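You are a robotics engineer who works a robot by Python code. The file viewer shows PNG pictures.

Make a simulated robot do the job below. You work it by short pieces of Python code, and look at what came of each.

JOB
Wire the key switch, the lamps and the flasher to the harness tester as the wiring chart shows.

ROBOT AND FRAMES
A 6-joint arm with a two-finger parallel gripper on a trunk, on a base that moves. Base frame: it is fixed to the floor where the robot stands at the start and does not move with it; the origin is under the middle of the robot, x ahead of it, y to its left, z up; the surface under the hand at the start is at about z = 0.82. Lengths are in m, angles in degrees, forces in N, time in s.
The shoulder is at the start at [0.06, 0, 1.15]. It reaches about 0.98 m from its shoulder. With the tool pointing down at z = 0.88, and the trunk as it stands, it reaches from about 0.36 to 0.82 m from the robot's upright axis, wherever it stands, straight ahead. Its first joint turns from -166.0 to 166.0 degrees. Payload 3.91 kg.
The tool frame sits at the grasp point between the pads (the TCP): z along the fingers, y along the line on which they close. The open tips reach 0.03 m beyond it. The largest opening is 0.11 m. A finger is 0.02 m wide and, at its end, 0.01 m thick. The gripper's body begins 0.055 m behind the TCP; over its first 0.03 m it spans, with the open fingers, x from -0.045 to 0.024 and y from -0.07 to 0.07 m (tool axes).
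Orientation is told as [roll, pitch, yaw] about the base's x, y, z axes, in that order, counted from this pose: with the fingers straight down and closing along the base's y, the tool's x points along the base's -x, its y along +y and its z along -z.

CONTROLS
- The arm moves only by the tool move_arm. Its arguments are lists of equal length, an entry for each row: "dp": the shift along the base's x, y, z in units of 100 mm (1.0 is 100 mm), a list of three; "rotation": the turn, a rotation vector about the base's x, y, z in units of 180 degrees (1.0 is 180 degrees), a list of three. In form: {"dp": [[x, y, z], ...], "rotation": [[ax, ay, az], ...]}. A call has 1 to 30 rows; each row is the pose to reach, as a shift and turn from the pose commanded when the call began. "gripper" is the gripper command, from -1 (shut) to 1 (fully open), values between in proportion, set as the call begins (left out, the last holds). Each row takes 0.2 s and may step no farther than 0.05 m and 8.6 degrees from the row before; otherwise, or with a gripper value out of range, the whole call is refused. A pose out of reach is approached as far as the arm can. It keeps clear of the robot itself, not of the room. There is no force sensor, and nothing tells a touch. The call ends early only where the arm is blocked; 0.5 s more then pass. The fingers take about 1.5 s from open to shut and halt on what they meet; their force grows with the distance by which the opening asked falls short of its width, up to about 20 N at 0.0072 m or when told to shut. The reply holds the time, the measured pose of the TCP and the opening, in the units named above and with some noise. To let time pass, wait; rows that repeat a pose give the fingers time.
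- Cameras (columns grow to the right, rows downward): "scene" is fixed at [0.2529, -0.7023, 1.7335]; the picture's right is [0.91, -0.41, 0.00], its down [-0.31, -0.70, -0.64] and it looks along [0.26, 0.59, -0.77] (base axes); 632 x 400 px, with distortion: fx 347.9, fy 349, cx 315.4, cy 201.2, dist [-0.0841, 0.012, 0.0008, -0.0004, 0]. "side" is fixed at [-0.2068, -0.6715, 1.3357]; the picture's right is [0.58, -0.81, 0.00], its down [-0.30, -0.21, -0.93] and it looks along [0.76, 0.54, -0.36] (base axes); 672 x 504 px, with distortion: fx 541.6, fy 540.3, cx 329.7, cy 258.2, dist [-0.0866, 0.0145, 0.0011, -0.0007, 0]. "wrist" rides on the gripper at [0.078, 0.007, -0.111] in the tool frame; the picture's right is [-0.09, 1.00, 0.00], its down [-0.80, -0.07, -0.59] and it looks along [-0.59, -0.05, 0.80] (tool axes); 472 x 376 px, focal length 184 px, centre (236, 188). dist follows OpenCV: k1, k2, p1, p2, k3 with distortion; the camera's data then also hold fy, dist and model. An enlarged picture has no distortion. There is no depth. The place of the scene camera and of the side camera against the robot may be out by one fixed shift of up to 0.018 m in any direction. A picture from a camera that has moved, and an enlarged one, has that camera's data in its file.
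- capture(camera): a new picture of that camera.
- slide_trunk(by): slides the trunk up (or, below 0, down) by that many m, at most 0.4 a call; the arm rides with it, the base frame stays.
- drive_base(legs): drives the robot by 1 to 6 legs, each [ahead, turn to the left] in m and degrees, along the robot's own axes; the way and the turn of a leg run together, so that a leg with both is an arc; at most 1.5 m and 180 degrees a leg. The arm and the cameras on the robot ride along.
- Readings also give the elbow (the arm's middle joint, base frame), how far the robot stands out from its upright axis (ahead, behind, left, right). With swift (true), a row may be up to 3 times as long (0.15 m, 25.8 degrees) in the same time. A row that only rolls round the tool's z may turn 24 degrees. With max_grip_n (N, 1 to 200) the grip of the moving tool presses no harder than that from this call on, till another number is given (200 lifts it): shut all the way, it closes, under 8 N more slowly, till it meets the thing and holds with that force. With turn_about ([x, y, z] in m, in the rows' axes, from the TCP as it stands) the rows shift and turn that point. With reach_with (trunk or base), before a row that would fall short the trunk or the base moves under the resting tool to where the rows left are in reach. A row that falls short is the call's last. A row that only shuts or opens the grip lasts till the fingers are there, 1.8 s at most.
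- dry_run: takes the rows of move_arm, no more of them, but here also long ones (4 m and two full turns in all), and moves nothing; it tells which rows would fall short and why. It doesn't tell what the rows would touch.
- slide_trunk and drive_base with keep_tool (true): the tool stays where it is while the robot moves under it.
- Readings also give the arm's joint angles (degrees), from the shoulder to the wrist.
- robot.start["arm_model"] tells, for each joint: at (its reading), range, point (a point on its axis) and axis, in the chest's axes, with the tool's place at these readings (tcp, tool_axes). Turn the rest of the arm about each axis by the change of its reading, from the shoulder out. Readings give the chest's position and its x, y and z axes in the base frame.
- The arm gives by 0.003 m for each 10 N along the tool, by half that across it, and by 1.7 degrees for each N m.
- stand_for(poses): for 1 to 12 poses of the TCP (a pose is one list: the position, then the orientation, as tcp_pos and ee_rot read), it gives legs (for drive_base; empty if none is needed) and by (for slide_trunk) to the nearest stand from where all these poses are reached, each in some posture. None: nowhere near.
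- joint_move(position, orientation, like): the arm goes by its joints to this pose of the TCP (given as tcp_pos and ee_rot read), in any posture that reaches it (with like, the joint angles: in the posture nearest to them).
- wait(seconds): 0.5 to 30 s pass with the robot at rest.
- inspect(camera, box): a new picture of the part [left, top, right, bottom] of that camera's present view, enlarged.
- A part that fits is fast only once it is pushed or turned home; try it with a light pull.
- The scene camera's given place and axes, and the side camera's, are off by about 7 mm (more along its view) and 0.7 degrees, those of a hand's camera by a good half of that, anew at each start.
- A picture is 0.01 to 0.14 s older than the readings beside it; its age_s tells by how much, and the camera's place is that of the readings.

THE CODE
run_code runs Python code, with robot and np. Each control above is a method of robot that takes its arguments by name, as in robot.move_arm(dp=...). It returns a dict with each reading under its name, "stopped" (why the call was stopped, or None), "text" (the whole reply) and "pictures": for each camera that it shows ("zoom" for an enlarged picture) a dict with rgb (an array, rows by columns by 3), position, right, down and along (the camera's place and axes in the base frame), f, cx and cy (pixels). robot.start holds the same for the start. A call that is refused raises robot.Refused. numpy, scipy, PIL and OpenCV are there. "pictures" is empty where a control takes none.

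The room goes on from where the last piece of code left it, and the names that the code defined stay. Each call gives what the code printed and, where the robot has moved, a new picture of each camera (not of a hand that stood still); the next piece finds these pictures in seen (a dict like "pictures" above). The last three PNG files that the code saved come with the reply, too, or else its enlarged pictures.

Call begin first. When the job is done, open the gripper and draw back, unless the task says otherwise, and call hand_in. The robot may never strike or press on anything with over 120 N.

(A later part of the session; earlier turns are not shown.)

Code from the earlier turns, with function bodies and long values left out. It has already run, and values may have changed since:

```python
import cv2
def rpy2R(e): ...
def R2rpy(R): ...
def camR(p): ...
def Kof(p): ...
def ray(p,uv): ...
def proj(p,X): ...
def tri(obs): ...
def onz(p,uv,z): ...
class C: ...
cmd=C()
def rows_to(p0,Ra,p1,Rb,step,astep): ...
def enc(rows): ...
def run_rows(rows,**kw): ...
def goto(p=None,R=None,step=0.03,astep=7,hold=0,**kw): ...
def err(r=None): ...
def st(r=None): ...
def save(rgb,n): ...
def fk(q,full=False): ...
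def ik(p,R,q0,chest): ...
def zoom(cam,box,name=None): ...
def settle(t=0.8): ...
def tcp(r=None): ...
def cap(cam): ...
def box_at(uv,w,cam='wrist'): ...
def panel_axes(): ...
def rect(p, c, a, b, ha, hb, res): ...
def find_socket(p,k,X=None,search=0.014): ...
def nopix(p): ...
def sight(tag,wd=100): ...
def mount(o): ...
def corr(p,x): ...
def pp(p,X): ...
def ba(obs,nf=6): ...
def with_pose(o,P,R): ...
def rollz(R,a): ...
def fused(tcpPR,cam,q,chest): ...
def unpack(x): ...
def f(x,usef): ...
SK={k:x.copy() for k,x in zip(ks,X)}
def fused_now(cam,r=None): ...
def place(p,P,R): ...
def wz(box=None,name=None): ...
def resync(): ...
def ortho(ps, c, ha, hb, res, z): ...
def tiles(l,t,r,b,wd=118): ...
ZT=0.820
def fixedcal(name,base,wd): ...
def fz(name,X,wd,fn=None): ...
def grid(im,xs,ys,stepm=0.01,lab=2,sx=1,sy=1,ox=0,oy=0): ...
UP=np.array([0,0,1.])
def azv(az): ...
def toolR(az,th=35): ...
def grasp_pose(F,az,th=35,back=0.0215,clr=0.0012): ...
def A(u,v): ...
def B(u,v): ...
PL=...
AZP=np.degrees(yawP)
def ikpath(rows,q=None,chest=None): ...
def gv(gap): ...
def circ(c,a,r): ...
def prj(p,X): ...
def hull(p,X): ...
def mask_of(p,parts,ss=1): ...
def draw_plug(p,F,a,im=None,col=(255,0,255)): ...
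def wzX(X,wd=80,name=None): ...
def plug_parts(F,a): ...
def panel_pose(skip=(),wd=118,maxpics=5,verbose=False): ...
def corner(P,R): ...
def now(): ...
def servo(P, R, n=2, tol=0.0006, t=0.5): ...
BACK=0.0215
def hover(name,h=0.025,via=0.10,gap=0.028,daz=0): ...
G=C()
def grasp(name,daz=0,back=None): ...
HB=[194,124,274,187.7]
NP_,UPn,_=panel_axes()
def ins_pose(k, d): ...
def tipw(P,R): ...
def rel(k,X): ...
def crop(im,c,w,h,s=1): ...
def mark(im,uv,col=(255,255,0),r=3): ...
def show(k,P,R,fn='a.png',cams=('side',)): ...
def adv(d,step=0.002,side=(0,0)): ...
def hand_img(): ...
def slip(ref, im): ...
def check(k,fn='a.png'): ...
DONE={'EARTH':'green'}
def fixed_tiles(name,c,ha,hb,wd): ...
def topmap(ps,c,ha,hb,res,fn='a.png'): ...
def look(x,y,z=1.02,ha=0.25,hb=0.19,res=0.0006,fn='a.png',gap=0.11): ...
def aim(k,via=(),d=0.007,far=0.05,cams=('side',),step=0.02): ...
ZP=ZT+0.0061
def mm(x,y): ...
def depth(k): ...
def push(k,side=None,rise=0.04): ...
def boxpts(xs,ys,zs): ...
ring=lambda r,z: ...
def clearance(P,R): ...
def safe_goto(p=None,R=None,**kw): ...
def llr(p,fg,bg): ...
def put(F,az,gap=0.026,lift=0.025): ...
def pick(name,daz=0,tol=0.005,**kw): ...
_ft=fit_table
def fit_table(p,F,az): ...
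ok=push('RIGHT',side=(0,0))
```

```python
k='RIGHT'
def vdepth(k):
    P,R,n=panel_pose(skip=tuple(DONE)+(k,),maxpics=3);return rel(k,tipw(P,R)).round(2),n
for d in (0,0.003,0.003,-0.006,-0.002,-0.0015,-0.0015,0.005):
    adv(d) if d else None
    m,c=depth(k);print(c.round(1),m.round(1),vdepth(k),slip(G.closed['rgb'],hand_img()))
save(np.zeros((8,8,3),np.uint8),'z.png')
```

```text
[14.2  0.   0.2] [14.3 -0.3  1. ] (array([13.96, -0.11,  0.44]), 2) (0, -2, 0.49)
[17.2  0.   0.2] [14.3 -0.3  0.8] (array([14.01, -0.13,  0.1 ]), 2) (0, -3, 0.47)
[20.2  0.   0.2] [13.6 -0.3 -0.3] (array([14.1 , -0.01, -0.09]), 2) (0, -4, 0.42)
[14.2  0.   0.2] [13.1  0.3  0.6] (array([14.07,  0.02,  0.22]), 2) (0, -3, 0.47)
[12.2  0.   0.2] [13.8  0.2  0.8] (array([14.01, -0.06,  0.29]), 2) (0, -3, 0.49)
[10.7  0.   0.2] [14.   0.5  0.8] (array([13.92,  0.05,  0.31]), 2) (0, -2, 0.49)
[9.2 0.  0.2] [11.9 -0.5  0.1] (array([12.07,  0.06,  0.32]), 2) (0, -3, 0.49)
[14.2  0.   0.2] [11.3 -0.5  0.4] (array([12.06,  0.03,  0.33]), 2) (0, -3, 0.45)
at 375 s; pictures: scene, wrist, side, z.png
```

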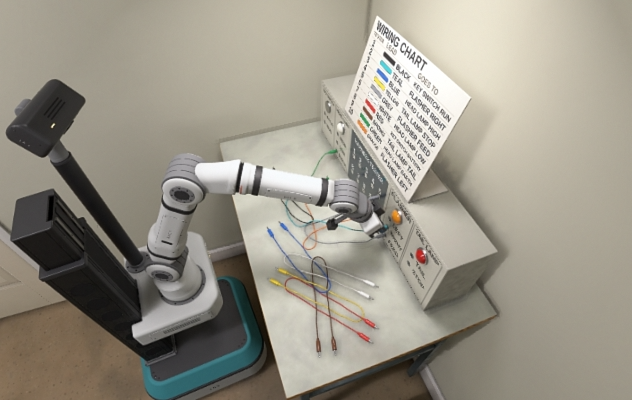

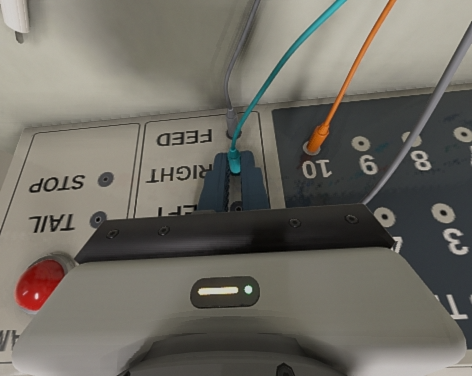

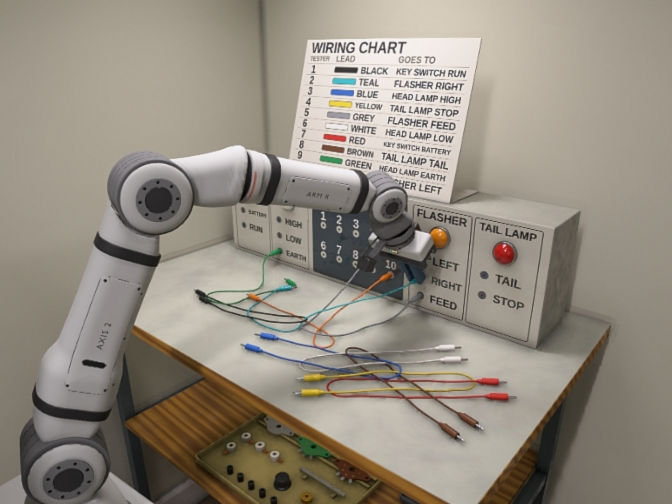

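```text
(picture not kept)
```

```python
for d in (0.004,0.002,-0.005):
    adv(d);m,c=depth(k);print(c.round(1),m.round(1),vdepth(k))
def release(k,rise=0.04):
    goto(gripper=gv(0.024),hold=2);settle(0.5)
    goto(cmd.p-0.008*NP_+[0,0,0.012],step=0.006);goto(cmd.p-0.04*NP_+[0,0,rise],step=0.015);settle();DONE[k]=G.name
release(k)
safe_goto([0.58,-0.25,1.02]);look(0.55,0.05,z=1.04,ha=0.26,hb=0.18,res=0.0006,fn='b.png')
def gapview(ks_,fn='a.png',cam='scene'):
    ims=[]
    for k in ks_:
        p=fz(cam,SK[k]-0.015*NP_,106 if cam=='scene' else 112);d=SK[k]-p['position'];b=np.cross(NP_,d);b/=np.linalg.norm(b)
        im,xs,ys=rect(p,SK[k]-0.016*NP_,NP_,b,0.024,0.009,0.0001);im=draw_plug_rect(im,p,k,b);cv2.putText(im,k,(2,14),cv2.FONT_HERSHEY_SIMPLEX,0.5,(255,255,0),1);ims.append(im)
    while len(ims)%2: ims.append(ims[0]*0)
    save(np.vstack([np.hstack(ims[i:i+2]) for i in range(0,len(ims),2)]),fn)
def draw_plug_rect(im,p,k,b):
    n=np.cross(NP_,b);c=SK[k]-0.016*NP_
    for X in plug_parts(SK[k],NP_)[:2]:
        d=X-p['position'];Y=p['position']+d*(((c-p['position'])@n)/(d@n))[:,None];uv=np.c_[((Y-c)@NP_+0.024)/0.0001,((Y-c)@b+0.009)/0.0001]
        cv2.polylines(im,[np.round(cv2.convexHull(uv.astype(np.float32))[:,0]*16).astype(np.int32)],True,(255,0,255),1,cv2.LINE_AA,4)
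    return im
gapview(list(DONE))
```

```text
[18.2  0.   0.2] [13.4  0.6  0.5] (array([14.07, -0.03,  0.34]), 2)
[20.2  0.   0.2] [13.9  0.7 -0.3] (array([14.13,  0.04,  0.11]), 2)
[15.2  0.   0.2] [13.8  0.4  0. ] (array([14.12, -0.03,  0.38]), 2)
at 388 s; pictures: scene, wrist, side, b.png, a.png
```

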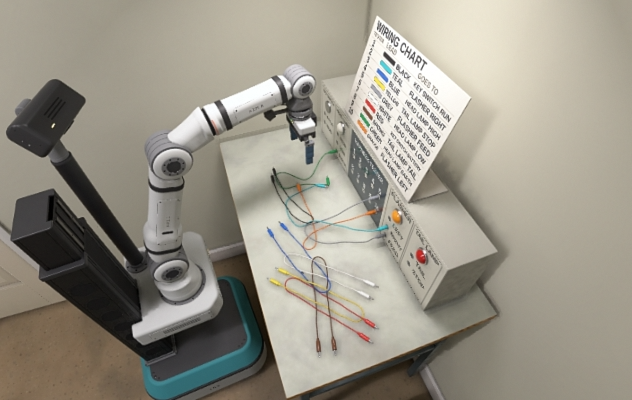

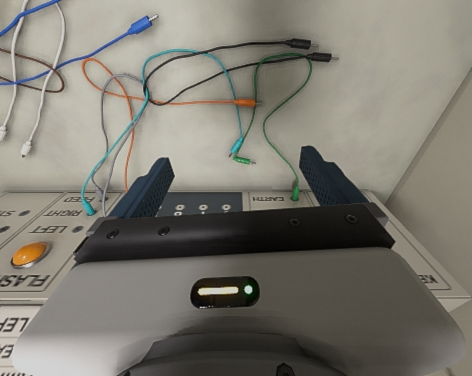

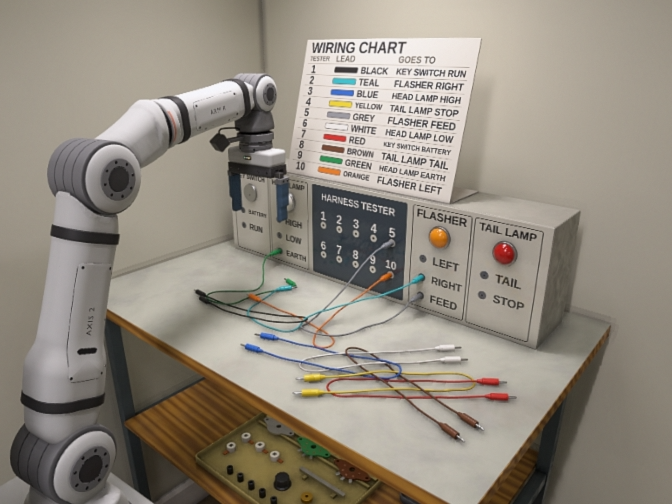

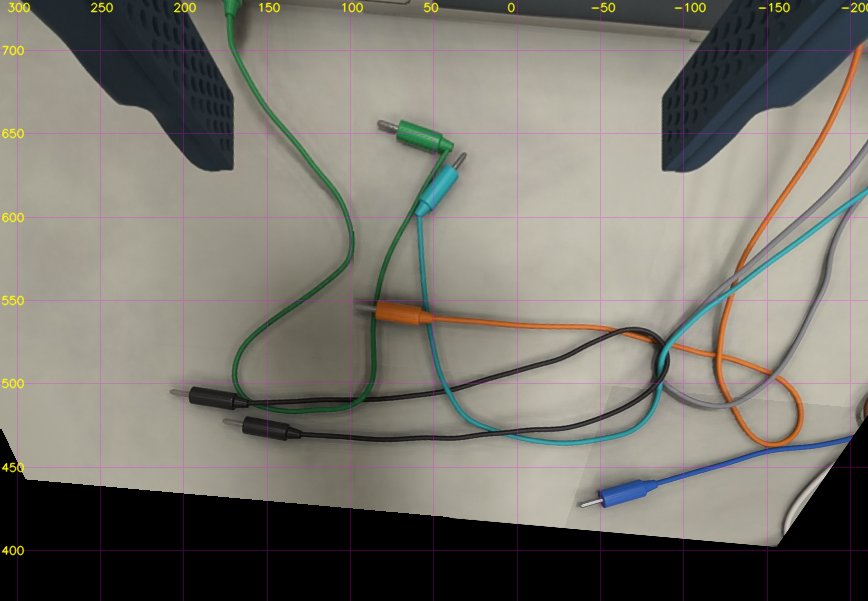

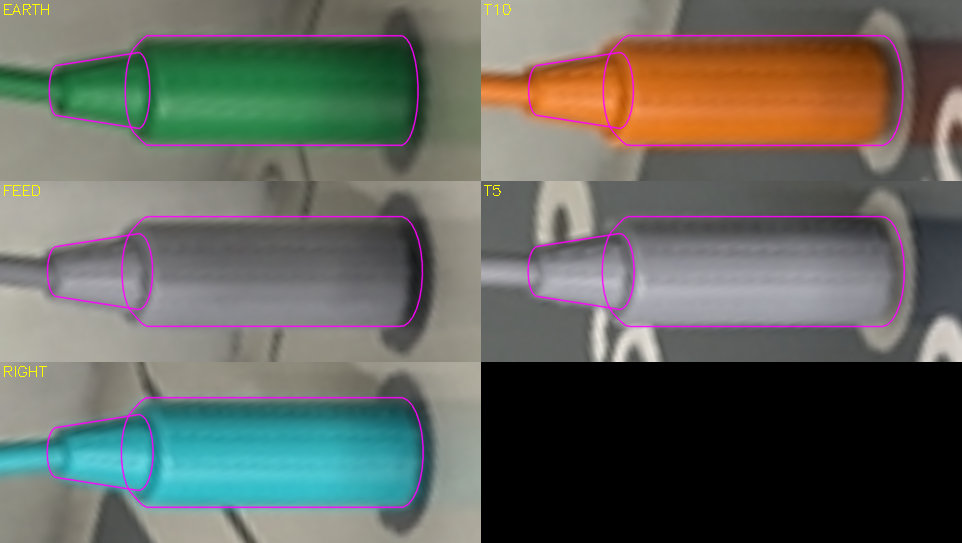

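```python
def repush(k,th=35,gap=0.03,out=0.001,appr=0.06):
    R=toolR(AZP,th);F=SK[k]-out*NP_;P=F-BACK*NP_-0.0055*UP-0.03*R[:,2]-0.01*R[:,0]
    G.F=R.T@(F-P);G.a=R.T@NP_;G.name=DONE[k]
    pre=P-appr*R[:,2]-0.01*NP_
    safe_goto(pre+[-0.02,0,0.02],R,gripper=gv(gap));safe_goto(pre,R);safe_goto(P-0.02*R[:,2],R,step=0.01);servo(P-0.02*R[:,2],R,1)
    goto(cmd.p+0.02*R[:,2],step=0.005);servo(P,R,1);v,n=vdepth(k);a=hand_img()
    if n>=2: adv(0,side=(-v[1]/1000*0.8,0))
    goto(gripper=-1,hold=3);settle(0.5);b=hand_img();v0=vdepth(k);g=cmd.last['finger_gap']
    adv(0.0045);v1=vdepth(k);adv(0.0025);v2=vdepth(k);s=slip(b,hand_img());adv(-0.005);v3=vdepth(k)
    print(k,'gap',g,'open',v,'shut',v0,'push',v1,v2,'rest',v3,'slip',s)
    goto(gripper=gv(gap),hold=2);settle(0.5);goto(cmd.p-0.02*R[:,2],step=0.006);safe_goto(pre,R,step=0.012);safe_goto(pre+[-0.02,0,0.02],R)
    return np.hstack([crop(a,(236,188),300,376),crop(b,(236,188),200,376)])
i1=repush('T5');i2=repush('T10')
save(np.hstack([i1,i2]),'a.png')
```

```text
T5 gap 0.0094 open [13.64  0.17 -0.03] shut (array([13.65, -0.05, -0.31]), 5) push (array([14.46, -0.05, -0.24]), 5) (array([14.48, -0.05, -0.28]), 5) rest (array([14.5 , -0.06, -0.18]), 5) slip (0, 0, 0.97)
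T10 gap 0.0096 open [13.87 -0.75 -0.5 ] shut (array([13.86,  0.05, -0.27]), 5) push (array([15.12,  0.04, -0.35]), 4) (array([15.17, -0.02, -0.4 ]), 4) rest (array([15.19, -0.02, -0.37]), 4) slip (0, 0, 0.98)
at 427 s; pictures: scene, wrist, side, a.png
```

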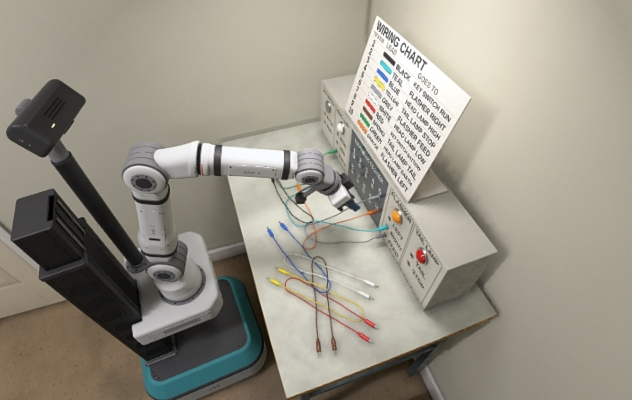

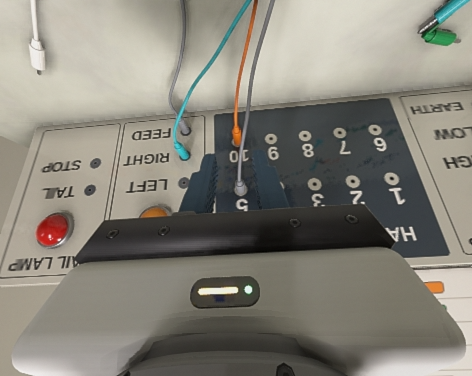

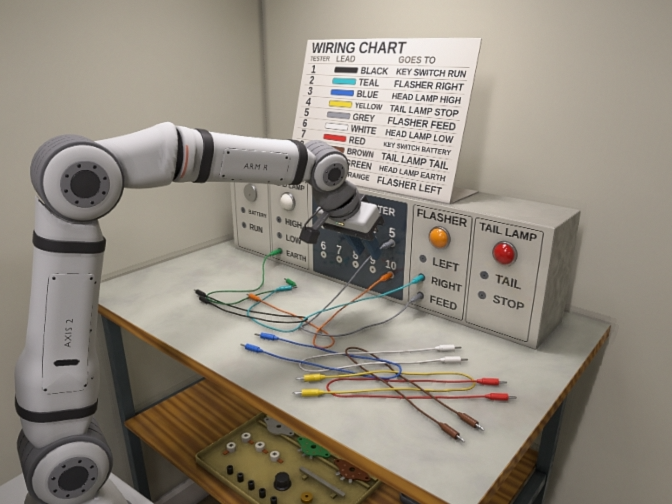

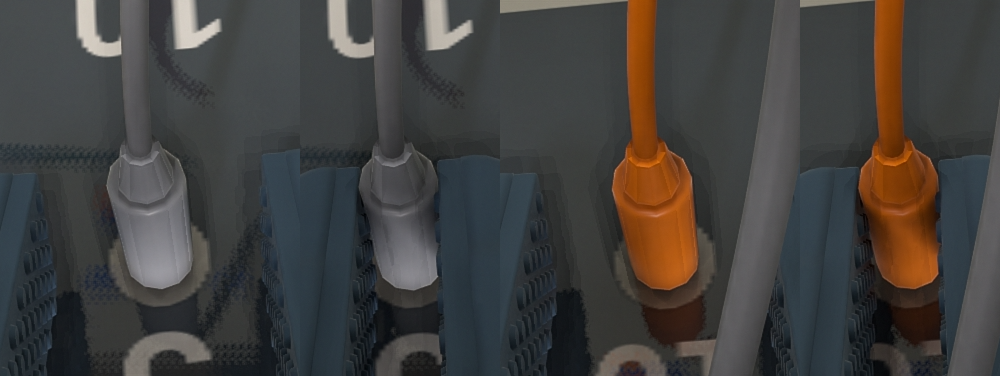

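```python
safe_goto([0.58,-0.228,0.97],toolR(AZP,50))
i1=repush('FEED',th=50,gap=0.026,out=0.0012);save(i1,'a.png')
safe_goto([0.57,-0.2,1.0],toolR(AZP,35));safe_goto([0.52,0.0,1.0]);gapview(list(DONE),'b.png')
```

```text
FEED gap 0.0105 open [13.11 -0.66 -0.21] shut (array([12.9 ,  0.27, -0.51]), 3) push (array([13.78,  0.36, -0.59]), 3) (array([13.94,  0.23, -0.72]), 3) rest (array([13.82,  0.31, -0.27]), 3) slip (0, 0, 0.95)
at 470 s; pictures: scene, wrist, side, a.png, b.png
```

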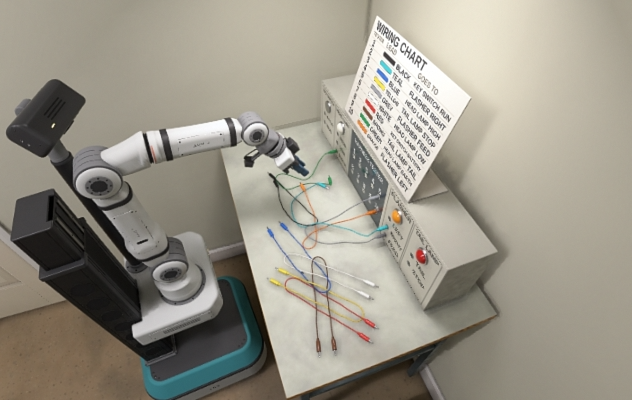

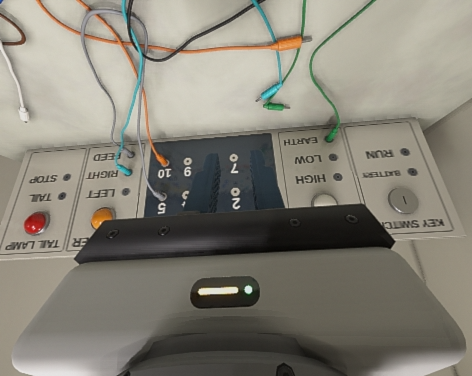

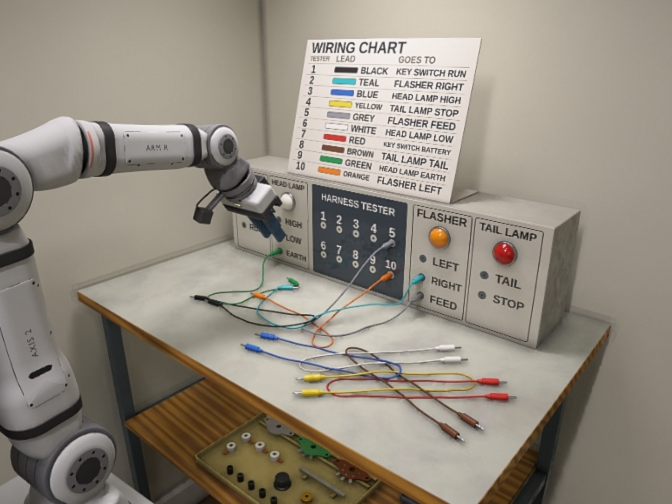

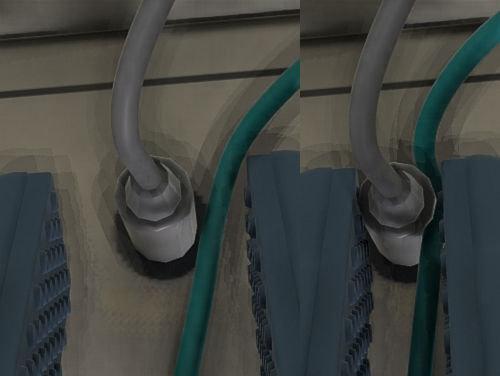

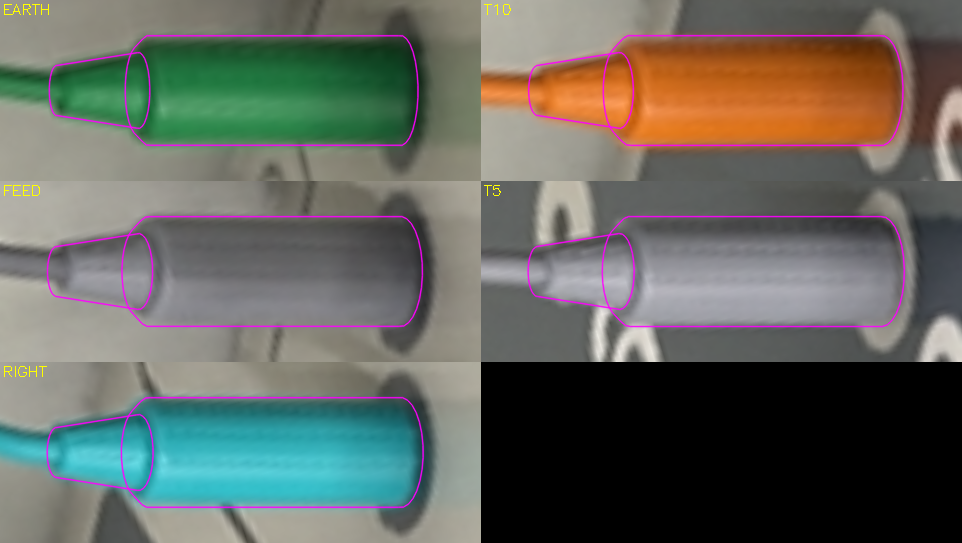

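```python
def push(k,side=None,rise=0.04):
    off=G.off; side=(-off[1]/1000,-off[2]/1000) if side is None else side
    ref=hand_img();c0=rel(k,tipw(cmd.p,cmd.R))[0]-off[0]
    adv((-2.5-off[0])/1000,side=side);log=[]
    def rec():
        m,n=vdepth(k);c=rel(k,tipw(cmd.p,cmd.R))[0]-c0;s=slip(ref,hand_img());log.append('c%.1f m%.1f,%.1f,%.1f n%d s%d,%d'%(c,*m,n,*s[:2]));return m,c,s
    m,c,s=rec();adv(0.006,step=0.0015);m,c,s=rec()
    if c-m[0]>2.8 or abs(s[0])>4 or abs(s[1])>5:
        print('ENTRY DOUBTFUL',log);show(k,*now(),'b.png');adv(-0.008);return False
    adv(0.007);m,c,s=rec()
    if m[0]<5.5 or abs(s[0])>6 or abs(s[1])>9:
        print('BLOCKED',log);show(k,*now(),'b.png');adv(-0.005);return False
    adv(0.008);m,c,s=rec();prev=m[0];adv(0.002);m,c,s=rec()
    for i in range(3):
        if m[0]>12.5 and c-m[0]>5 and m[0]-prev<0.5: break
        prev=m[0];adv(0.0012);m,c,s=rec()
    home=m[0];cmax=c;adv((home-1.5-c)/1000,step=0.003);m,c,s=rec();held=home-m[0]<0.9
    adv((cmax-c)/1000,step=0.003);m,c,s=rec();adv((home+1.0-c)/1000,step=0.003);m,c,s=rec()
    print(log);print('home depth',round(home,1),'held',held)
    if not held or home<12.5: show(k,*now(),'b.png');return False
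    release(k,rise);check(k);return True
def closeup(x,y,z=0.93,h=0.07,res=0.00025,fn='a.png',az=0):
    R=toolR(az,-10);c=np.array([x,y,ZT])
    # put the point about 12 degrees off the tool axis side of the view
    P=np.array([x,y,z])+0.015*azv(az)
    if cmd.p[2]<z+0.03 and np.linalg.norm(cmd.p[:2]-P[:2])>0.05: safe_goto([min(cmd.p[0],0.62),cmd.p[1],z+0.04])
    safe_goto([P[0],P[1],max(z,cmd.p[2])],R,gripper=1);safe_goto(P,R);settle()
    w=place(dict(f=184.3,cx=236.,cy=188.),*tcp());uv=prj(w,np.array([[x+i*h,y+j*h*1.3,ZT] for i in(-1,1) for j in(-1,1)]))
    l,t=np.maximum(uv.min(0),0);r,b=np.minimum(uv.max(0),[472,215]);wd=110
    G.tiles=tiles(l,t,max(r,l+wd),max(b,t+wd*376/472),wd)
    im=ortho(G.tiles,(x,y),h*1.3,h,res,ZP);xs=np.arange(-h*1.3,h*1.3+res/2,res);ys=np.arange(-h,h+res/2,res);save(grid(im,xs,ys,0.02,1,-1,-1,y,x),fn)
closeup(0.50,0.14)
closeup(0.61,0.055,fn='b.png',h=0.055)
```

```text
at 477 s; pictures: scene, wrist, side, a.png, b.png
```

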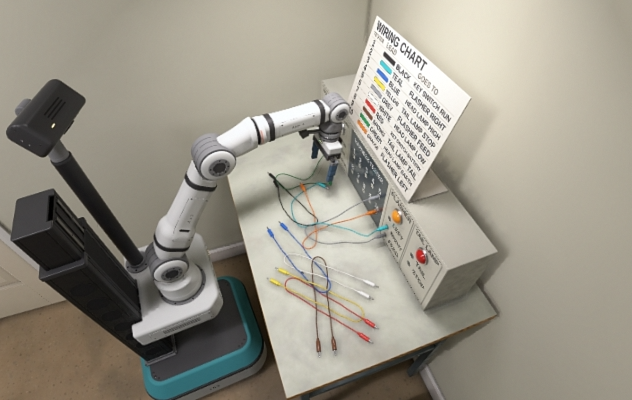

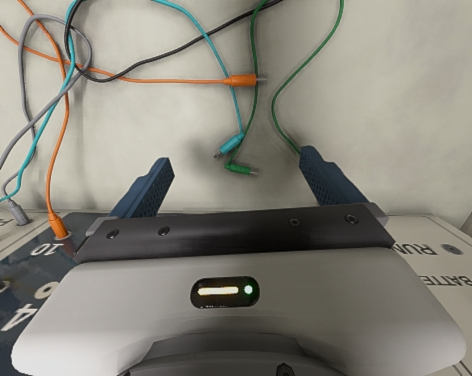

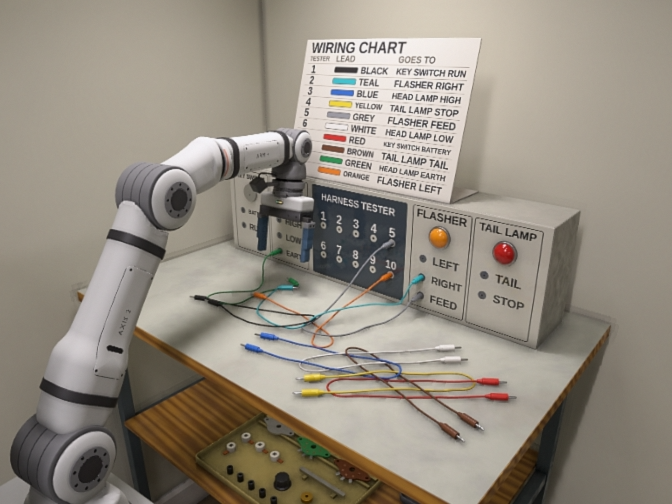

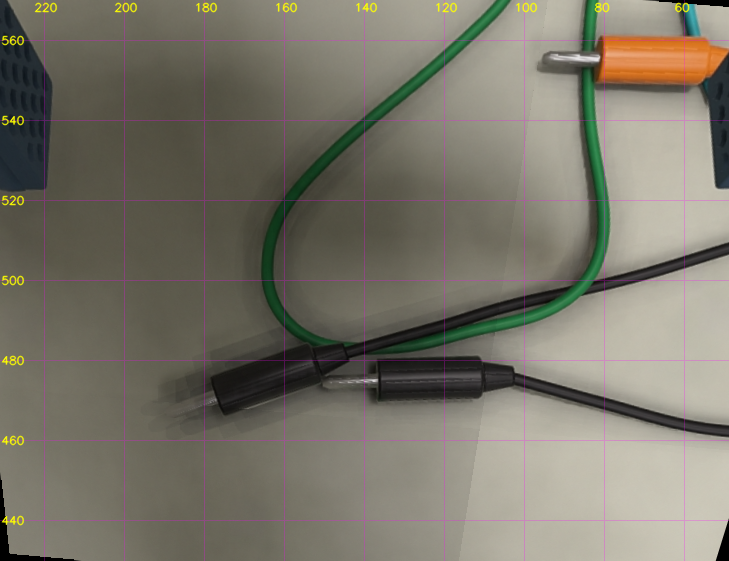

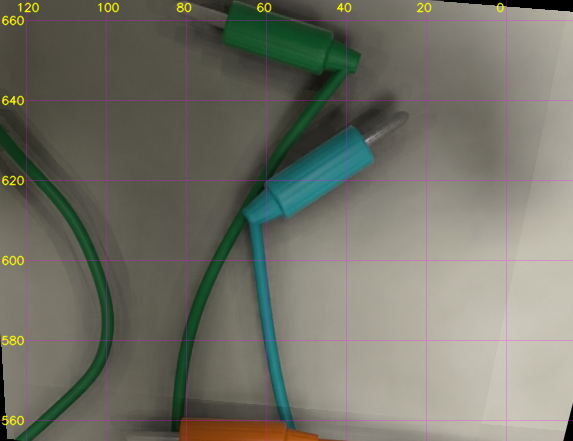

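```python
def vpose(F,az,h,mid=0.013):
    c=np.array([F[0],F[1],ZT+h+0.03])-mid*azv(az);return c,toolR(az,0)
def vhover(F,az,gap=0.017,h=0.0035,fit=True,mid=0.013):
    P,R=vpose(F,az,h,mid);zs=max(cmd.p[2],P[2]+0.08)
    if cmd.p[2]<zs-0.002: safe_goto([cmd.p[0],cmd.p[1],zs])
    safe_goto([P[0],P[1],zs],R,gripper=gv(0.03));safe_goto(P+[0,0,0.025],R);settle()
    p=wzX(F-0.01*azv(az))
    if fit:
        F2,az2,s=fit_table(p,F,az);print('fit',F2,round(az2,1),round(s,2),((F2-F)*1000).round(1))
        if s>0.6 and np.linalg.norm(F2-F)<0.004: F,az=F2,az2
        elif np.linalg.norm(F2-F)>0.008: save(draw_plug(p,F2,azv(az2)),'a.png');raise RuntimeError('check the fit')
    G.im=draw_plug(p,F,azv(az));return F,az
def vgrab(F,az,gap=0.017,h=0.0035,mid=0.013):
    P,R=vpose(F,az,h,mid);goto(P+[0,0,0.012],R,gripper=gv(gap));servo(P+[0,0,0.012],R,2);goto(cmd.p-[0,0,0.012],step=0.004);settle(0.5);Pf,Rf=now();print('down err',((Pf-P)*1000).round(1))
    a=hand_img();goto(gripper=-1,hold=3);settle(0.5);print('gap',cmd.last['finger_gap']);goto(cmd.p+[0,0,0.02],step=0.007);settle(0.5);b=hand_img();G.vh=h;G.vmid=mid
    save(np.hstack([crop(G.im,(236,188),280,300),crop(a,(236,188),280,300),crop(b,(236,188),280,300)]),'a.png')
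def vput(F,az,via=(),gap=0.02):
    P,R=vpose(F,az,G.vh+0.0006,G.vmid)
    for v in via: safe_goto(*v,step=0.015)
    safe_goto([P[0],P[1],cmd.p[2]],R,step=0.015);safe_goto(P+[0,0,0.006],R,step=0.01);servo(P+[0,0,0.006],R,1);goto(cmd.p-[0,0,0.006],step=0.003);settle(0.5)
    goto(gripper=gv(gap),hold=2);settle(0.5);goto(cmd.p+[0,0,0.03],step=0.01)
F,az=vhover(mm(475,137),91);vgrab(F,az)
```

```text
fit [0.4756 0.1365 0.8261] 90.5 0.69 [ 0.6 -0.5  0. ]
down err [-0.8 -0.2  1.3]
gap 0.0101
at 491 s; pictures: scene, wrist, side, a.png
```

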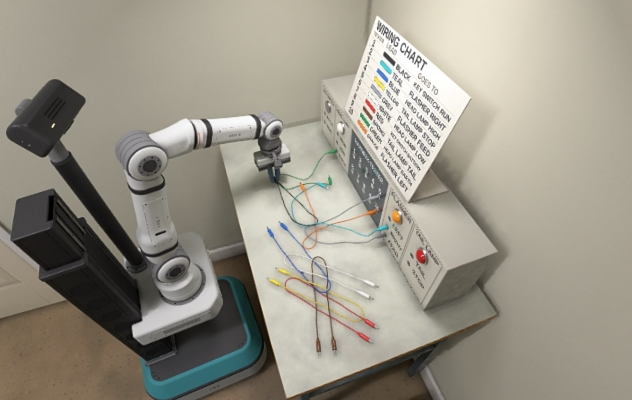

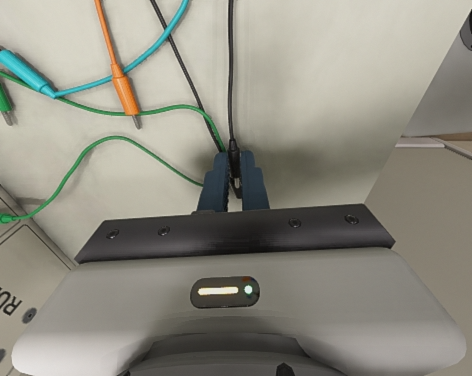

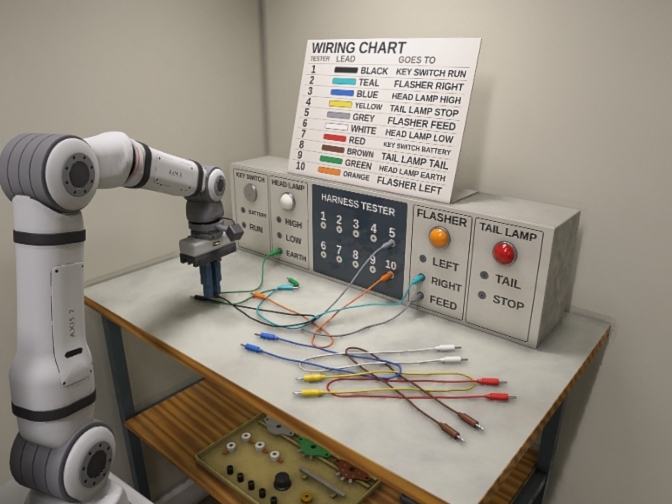

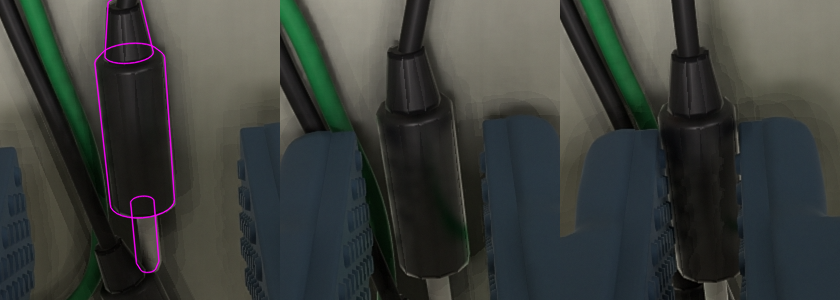

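```python
vput(mm(425,125),100);PL['black2']=(mm(425,125),100)
pick('black2',tol=0.008)
aim('T1',via=[([0.47,0.04,0.95],toolR(50)),([0.56,0.0,0.98],toolR(5))],step=0.015)
```

```text
black2 fit [0.4204 0.1299 0.8261] 99.8 shift [-4.6  4.9  0. ] -0.2 score 0.4
Traceback (most recent call last):
  File "code48", line 3, in <module>
    pick('black2',tol=0.008)
    ~~~~^^^^^^^^^^^^^^^^^^^^
  File "code33", line 4, in pick
    if G.score<0.68 or np.linalg.norm(PL[name][0]-F0)>tol: save(im,'a.png');raise RuntimeError('check the fit')
                                                                            ^^^^^^^^^^^^^^^^^^^^^^^^^^^^^^^^^^^
RuntimeError: check the fit
at 505 s; pictures: scene, wrist, side, a.png
```

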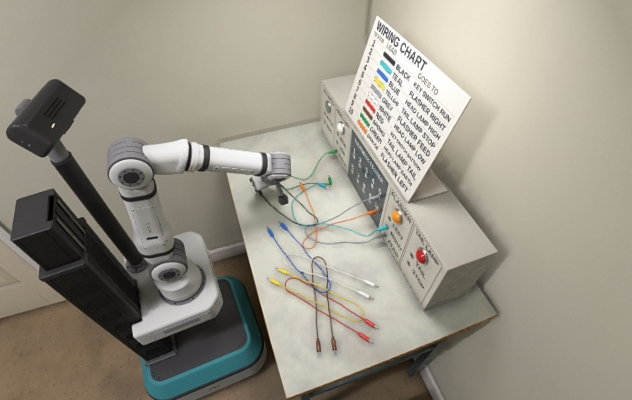

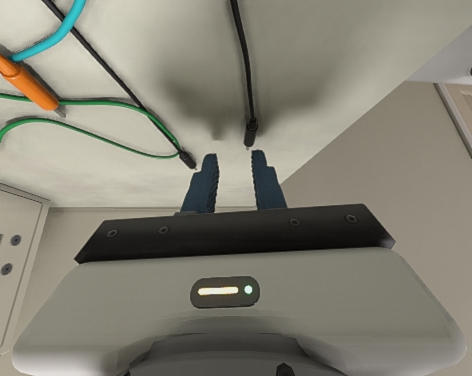

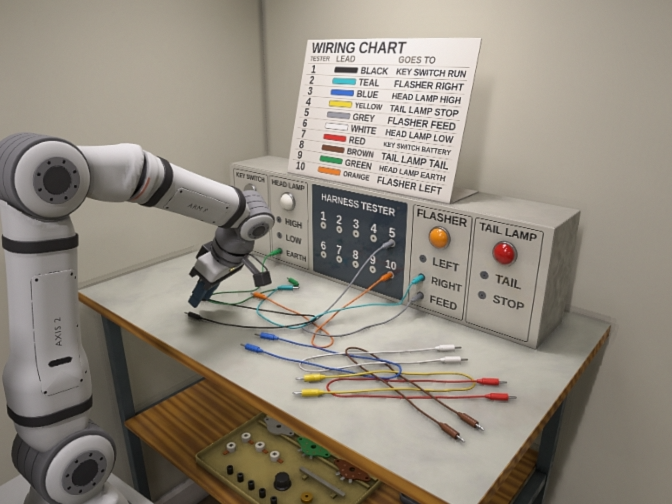

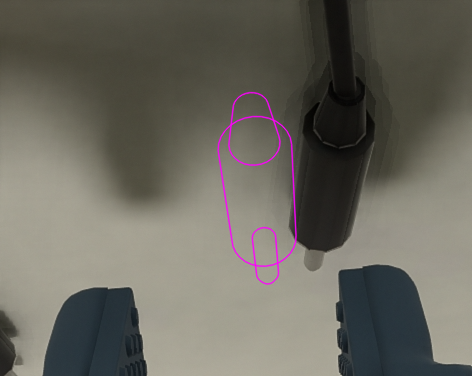

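```python
def fit_table(p,F,az):
    o=_ft(p,F,az)
    if o[2]<0.68:
        l=np.cross(UP,azv(az))
        for dl in (0.007,-0.007,0.014,-0.014):
            try: o2=_ft(p,F+dl*l,az)
            except Exception: continue
            if o2[2]>o[2]: o=o2
            if o[2]>0.75: break
    G.score=o[2];return o
def pick(name,daz=0,tol=0.005,**kw):
    for i in range(2):
        F0=PL[name][0].copy();im=hover(name,daz=daz,**kw)
        if G.score<0.66: break
        if np.linalg.norm(PL[name][0]-F0)<tol: break
        kw['via']=0.025
    if G.score<0.66 or np.linalg.norm(PL[name][0]-F0)>tol: save(im,'a.png');raise RuntimeError('check the fit')
    grasp(name,daz)
    goto(cmd.p+[0,0,0.025],step=0.01);settle(0.5)
    G.pickim=np.hstack([crop(im,(236,188),240,300),crop(G.closed['rgb'],(236,200),240,300)]);save(G.pickim,'a.png')
PL['black2']=(mm(413,123),93)
pick('black2',via=0.025)
aim('T1',via=[([0.47,0.04,0.95],toolR(50)),([0.56,0.0,0.98],toolR(5))],step=0.015)
```

```text
black2 fit [0.4092 0.1239 0.8261] 94.4 shift [-3.8  0.9  0. ] 1.4 score 0.74
at grasp: err [-0.2 -0.3 -0.3] plug refit [-0.2 -0.1  0. ] 1.0 0.71
gap 0.0095 F in tool [-10.7156   0.      38.1874]
pnp ['T2', 'T6', 'T7', 'T3', 'T4', 'T8', 'T9', 'HIGH', 'LOW'] res 0.06 d [ 0.4  0.1 -0.5] [ 0.03 -0.02 -0.01]
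tip [-7.  -0.5  0. ] slip (0, -1, 0.47) gap 0.0095
at 527 s; pictures: scene, wrist, side, a.png, b.png
```

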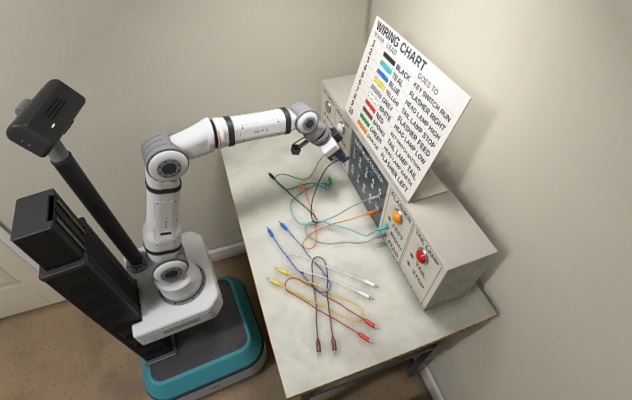

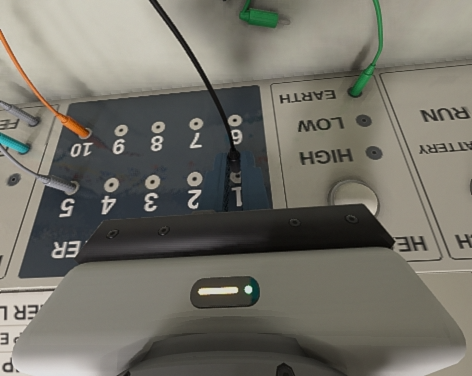

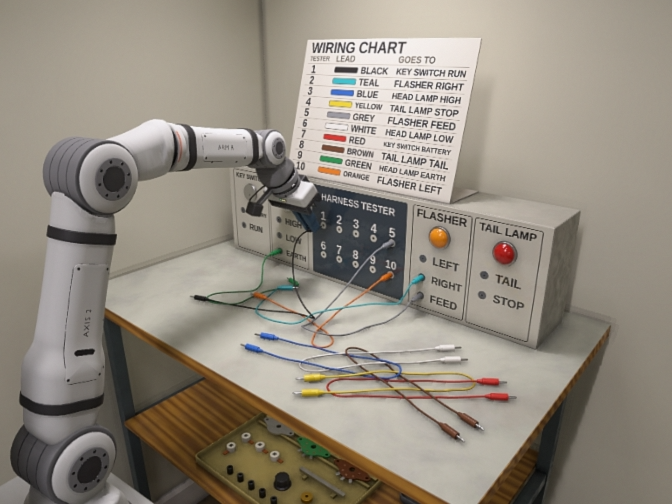

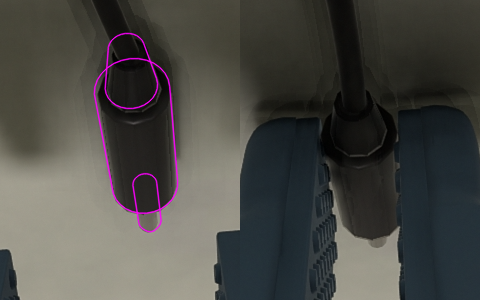

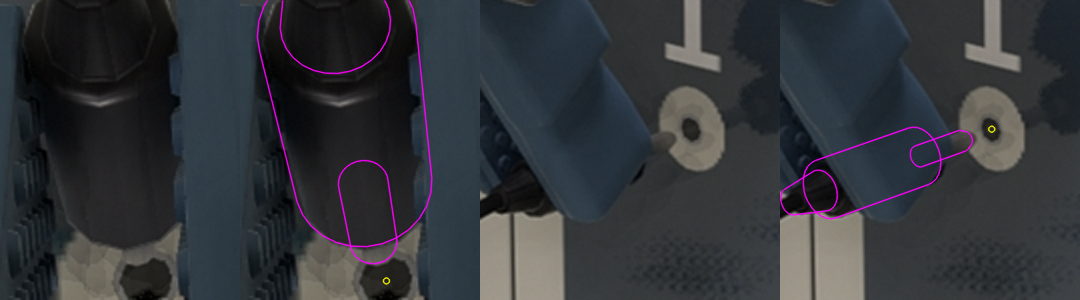

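```python
ok=push('T1')
if ok: look(0.55,0.05,z=1.04,ha=0.22,hb=0.15,res=0.0005,fn='b.png')
```

```text
['c-2.5 m-3.0,-0.3,-0.3 n9 s0,0', 'c3.5 m2.7,0.1,0.4 n9 s0,0', 'c10.5 m7.3,0.0,0.4 n7 s0,0', 'c18.5 m12.6,-0.0,0.3 n7 s0,0', 'c20.5 m13.1,-0.1,-0.1 n7 s0,-3', 'c21.7 m14.0,-0.1,-0.1 n7 s-1,-7', 'c22.9 m15.3,-0.2,-0.0 n7 s-2,-13', 'c24.1 m16.8,-0.2,0.1 n7 s-3,-19', 'c15.3 m16.8,-0.1,0.6 n7 s-3,-18', 'c24.1 m16.8,-0.1,0.2 n7 s-3,-19', 'c17.8 m16.8,-0.1,0.4 n7 s-3,-19']
home depth 16.8 held True
at 550 s; pictures: scene, wrist, side, a.png, b.png
```

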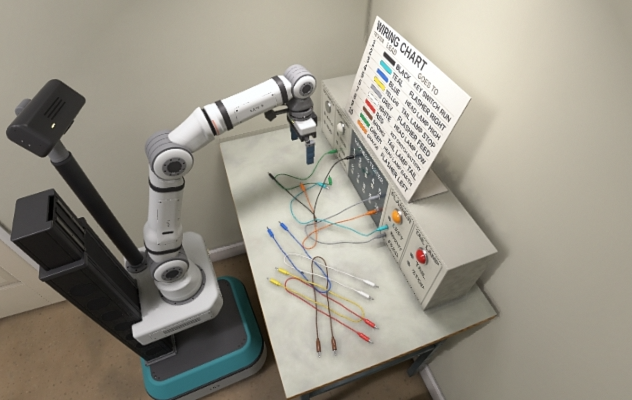

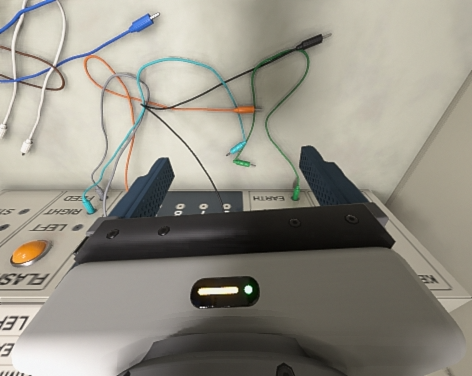

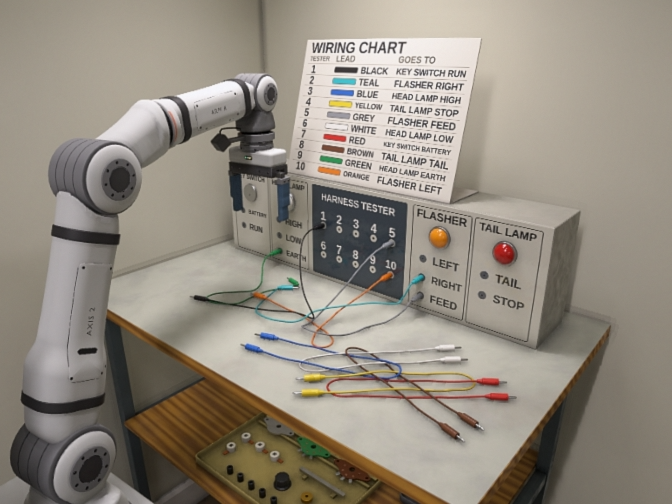

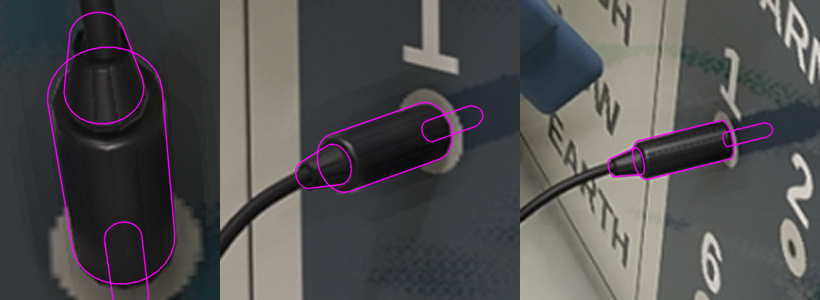

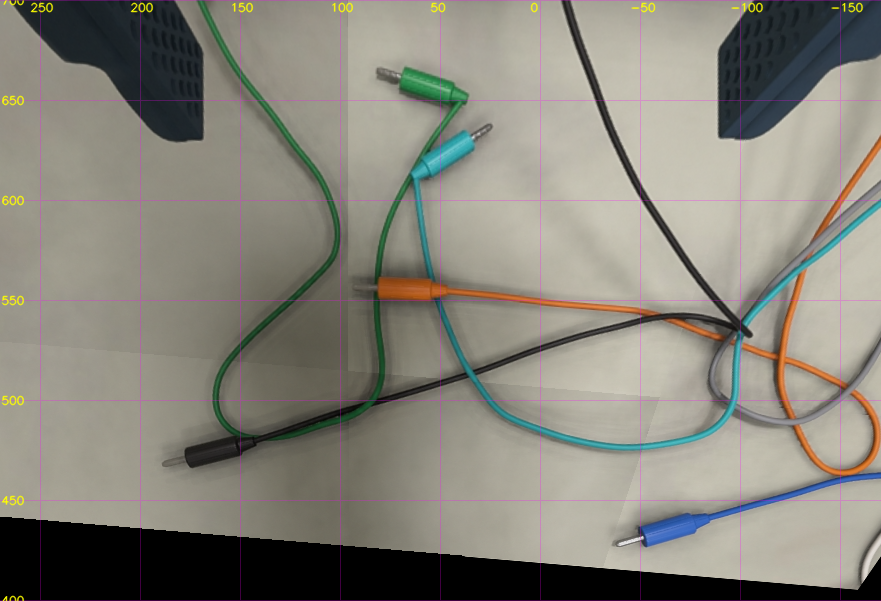

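```python
def push(k,side=None,rise=0.04):
    off=G.off; side=(-off[1]/1000,-off[2]/1000) if side is None else side
    ref=hand_img();c0=rel(k,tipw(cmd.p,cmd.R))[0]-off[0]
    adv((-2.5-off[0])/1000,side=side);log=[]
    def rec():
        m,n=vdepth(k);c=rel(k,tipw(cmd.p,cmd.R))[0]-c0;s=slip(ref,hand_img());log.append('c%.1f m%.1f,%.1f,%.1f n%d s%d,%d'%(c,*m,n,*s[:2]));return m,c,s
    m,c,s=rec();adv(0.006,step=0.0015);m,c,s=rec()
    if c-m[0]>2.8 or abs(s[0])>4 or abs(s[1])>5:
        print('ENTRY DOUBTFUL',log);show(k,*now(),'b.png');adv(-0.008);return False
    adv(0.007);m,c,s=rec()
    if m[0]<5.5 or abs(s[0])>6 or abs(s[1])>9:
        print('BLOCKED',log);show(k,*now(),'b.png');adv(-0.005);return False
    adv(0.0075);m,c,s=rec()
    for i in range(4):
        prev=m[0]+0.22*s[1];adv(0.0013);m,c,s=rec()
        if m[0]>12 and c-m[0]>5.5 and m[0]+0.22*s[1]-prev<0.45: break
    home=m[0];cmax=min(c,home+6.3);adv((home-1.5-c)/1000,step=0.003);m,c,s=rec();held=home-m[0]<0.9
    adv((cmax-c)/1000,step=0.003);m,c,s=rec();adv((home+1.0-c)/1000,step=0.003);m,c,s=rec()
    print(log);print('home depth',round(home,1),'held',held)
    if not held or home<12: show(k,*now(),'b.png');return False
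    release(k,rise);check(k);return True
closeup(0.525,-0.10,z=0.96,h=0.045,res=0.00017)
fz('side',np.array([0.53,-0.09,0.83]),112,'b.png');
```

```text
at 553 s; pictures: scene, wrist, side, a.png, b.png
```

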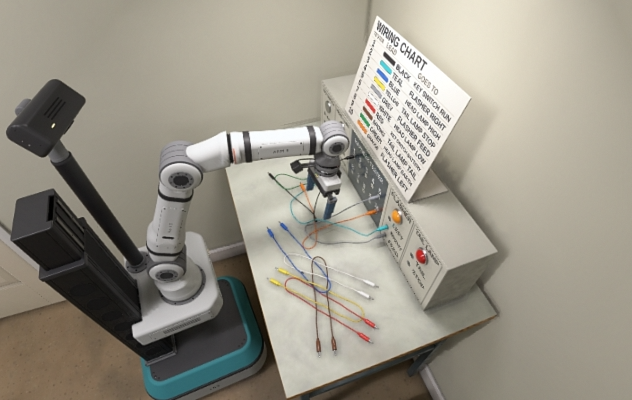

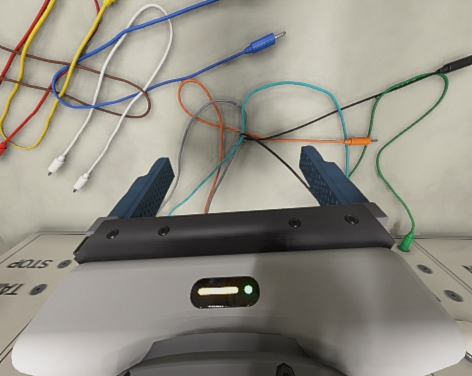

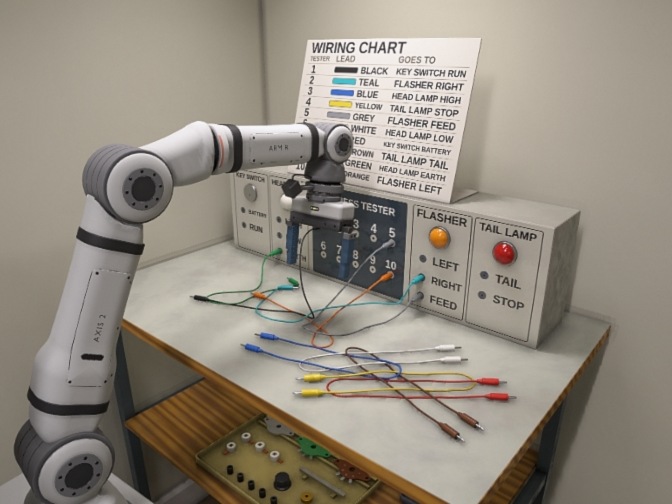

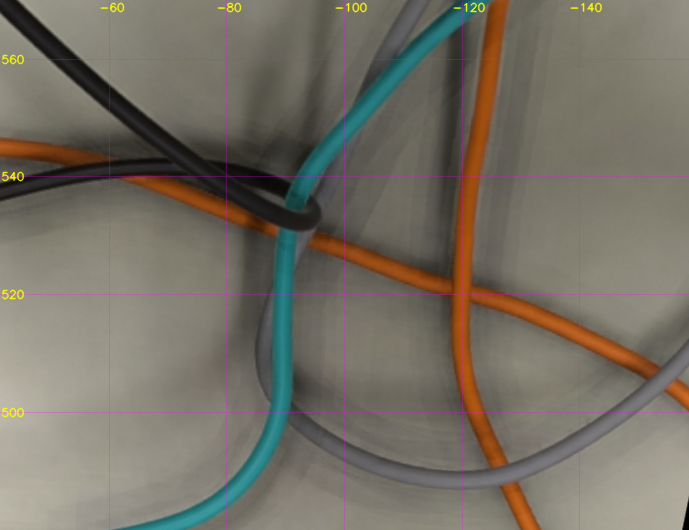

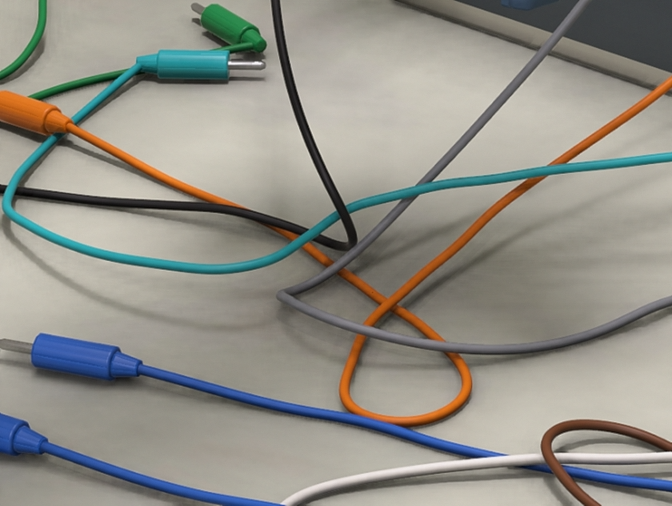

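```python
ims=[]
X=np.array([0.533,-0.091,0.84])
for p in (fz('side',X,112),fz('scene',X,106),wzX(X)):
    ims.append(crop(p['rgb'],prj(p,X),110,110,3))
save(np.hstack(ims),'a.png')
```

```text
at 553 s; pictures: a.png
```

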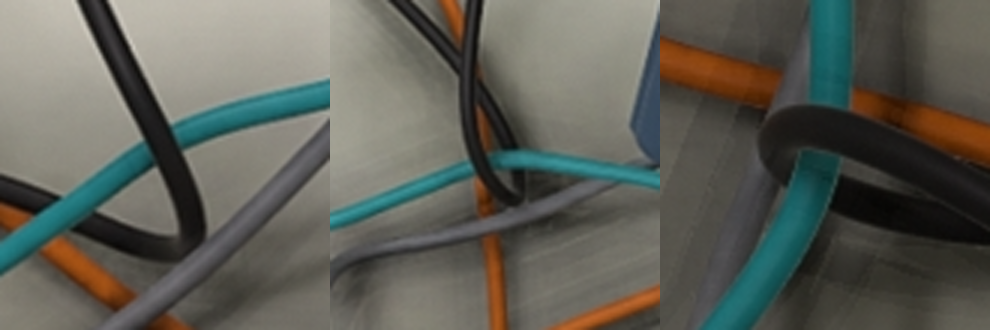

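```python
def unplug(k,gap=0.03):
    R=toolR(AZP,35);F=SK[k];P=F-BACK*NP_-0.0055*UP-0.03*R[:,2]-0.01*R[:,0]
    G.F=R.T@(F-P);G.a=R.T@NP_;G.name=DONE[k]
    pre=P-0.06*R[:,2]-0.01*NP_
    safe_goto(pre+[-0.02,0,0.02],R,gripper=gv(gap));safe_goto(pre,R);safe_goto(P-0.02*R[:,2],R,step=0.01);servo(P-0.02*R[:,2],R,1)
    goto(cmd.p+0.02*R[:,2],step=0.005);servo(P,R,1)
    goto(gripper=-1,hold=3);settle(0.5);G.closed=wz(HB);print('gap',cmd.last['finger_gap'])
    adv(-0.024);print(depth(k),slip(G.closed['rgb'],hand_img()));del DONE[k]
safe_goto([0.56,0.0,1.02],toolR(AZP,20))
unplug('T1');G.name='black2'
for v in [([0.58,-0.03,0.99],toolR(-5)),([0.46,-0.13,0.97],toolR(0)),([0.38,-0.08,0.97],toolR(45)),([0.37,0.08,0.99],toolR(85)),([0.38,0.22,1.0],toolR(95))]: safe_goto(*v,step=0.015)
settle();print(slip(G.closed['rgb'],hand_img()))
fz('side',np.array([0.5,0.05,0.86]),200,'a.png');
```

```text
gap 0.0097
(array([-9.1926, -0.6005, -0.7807]), array([-10.7017,  -0.0503,   0.3315])) (0, 0, 0.97)
(0, -1, 0.49)
at 580 s; pictures: scene, wrist, side, a.png
```

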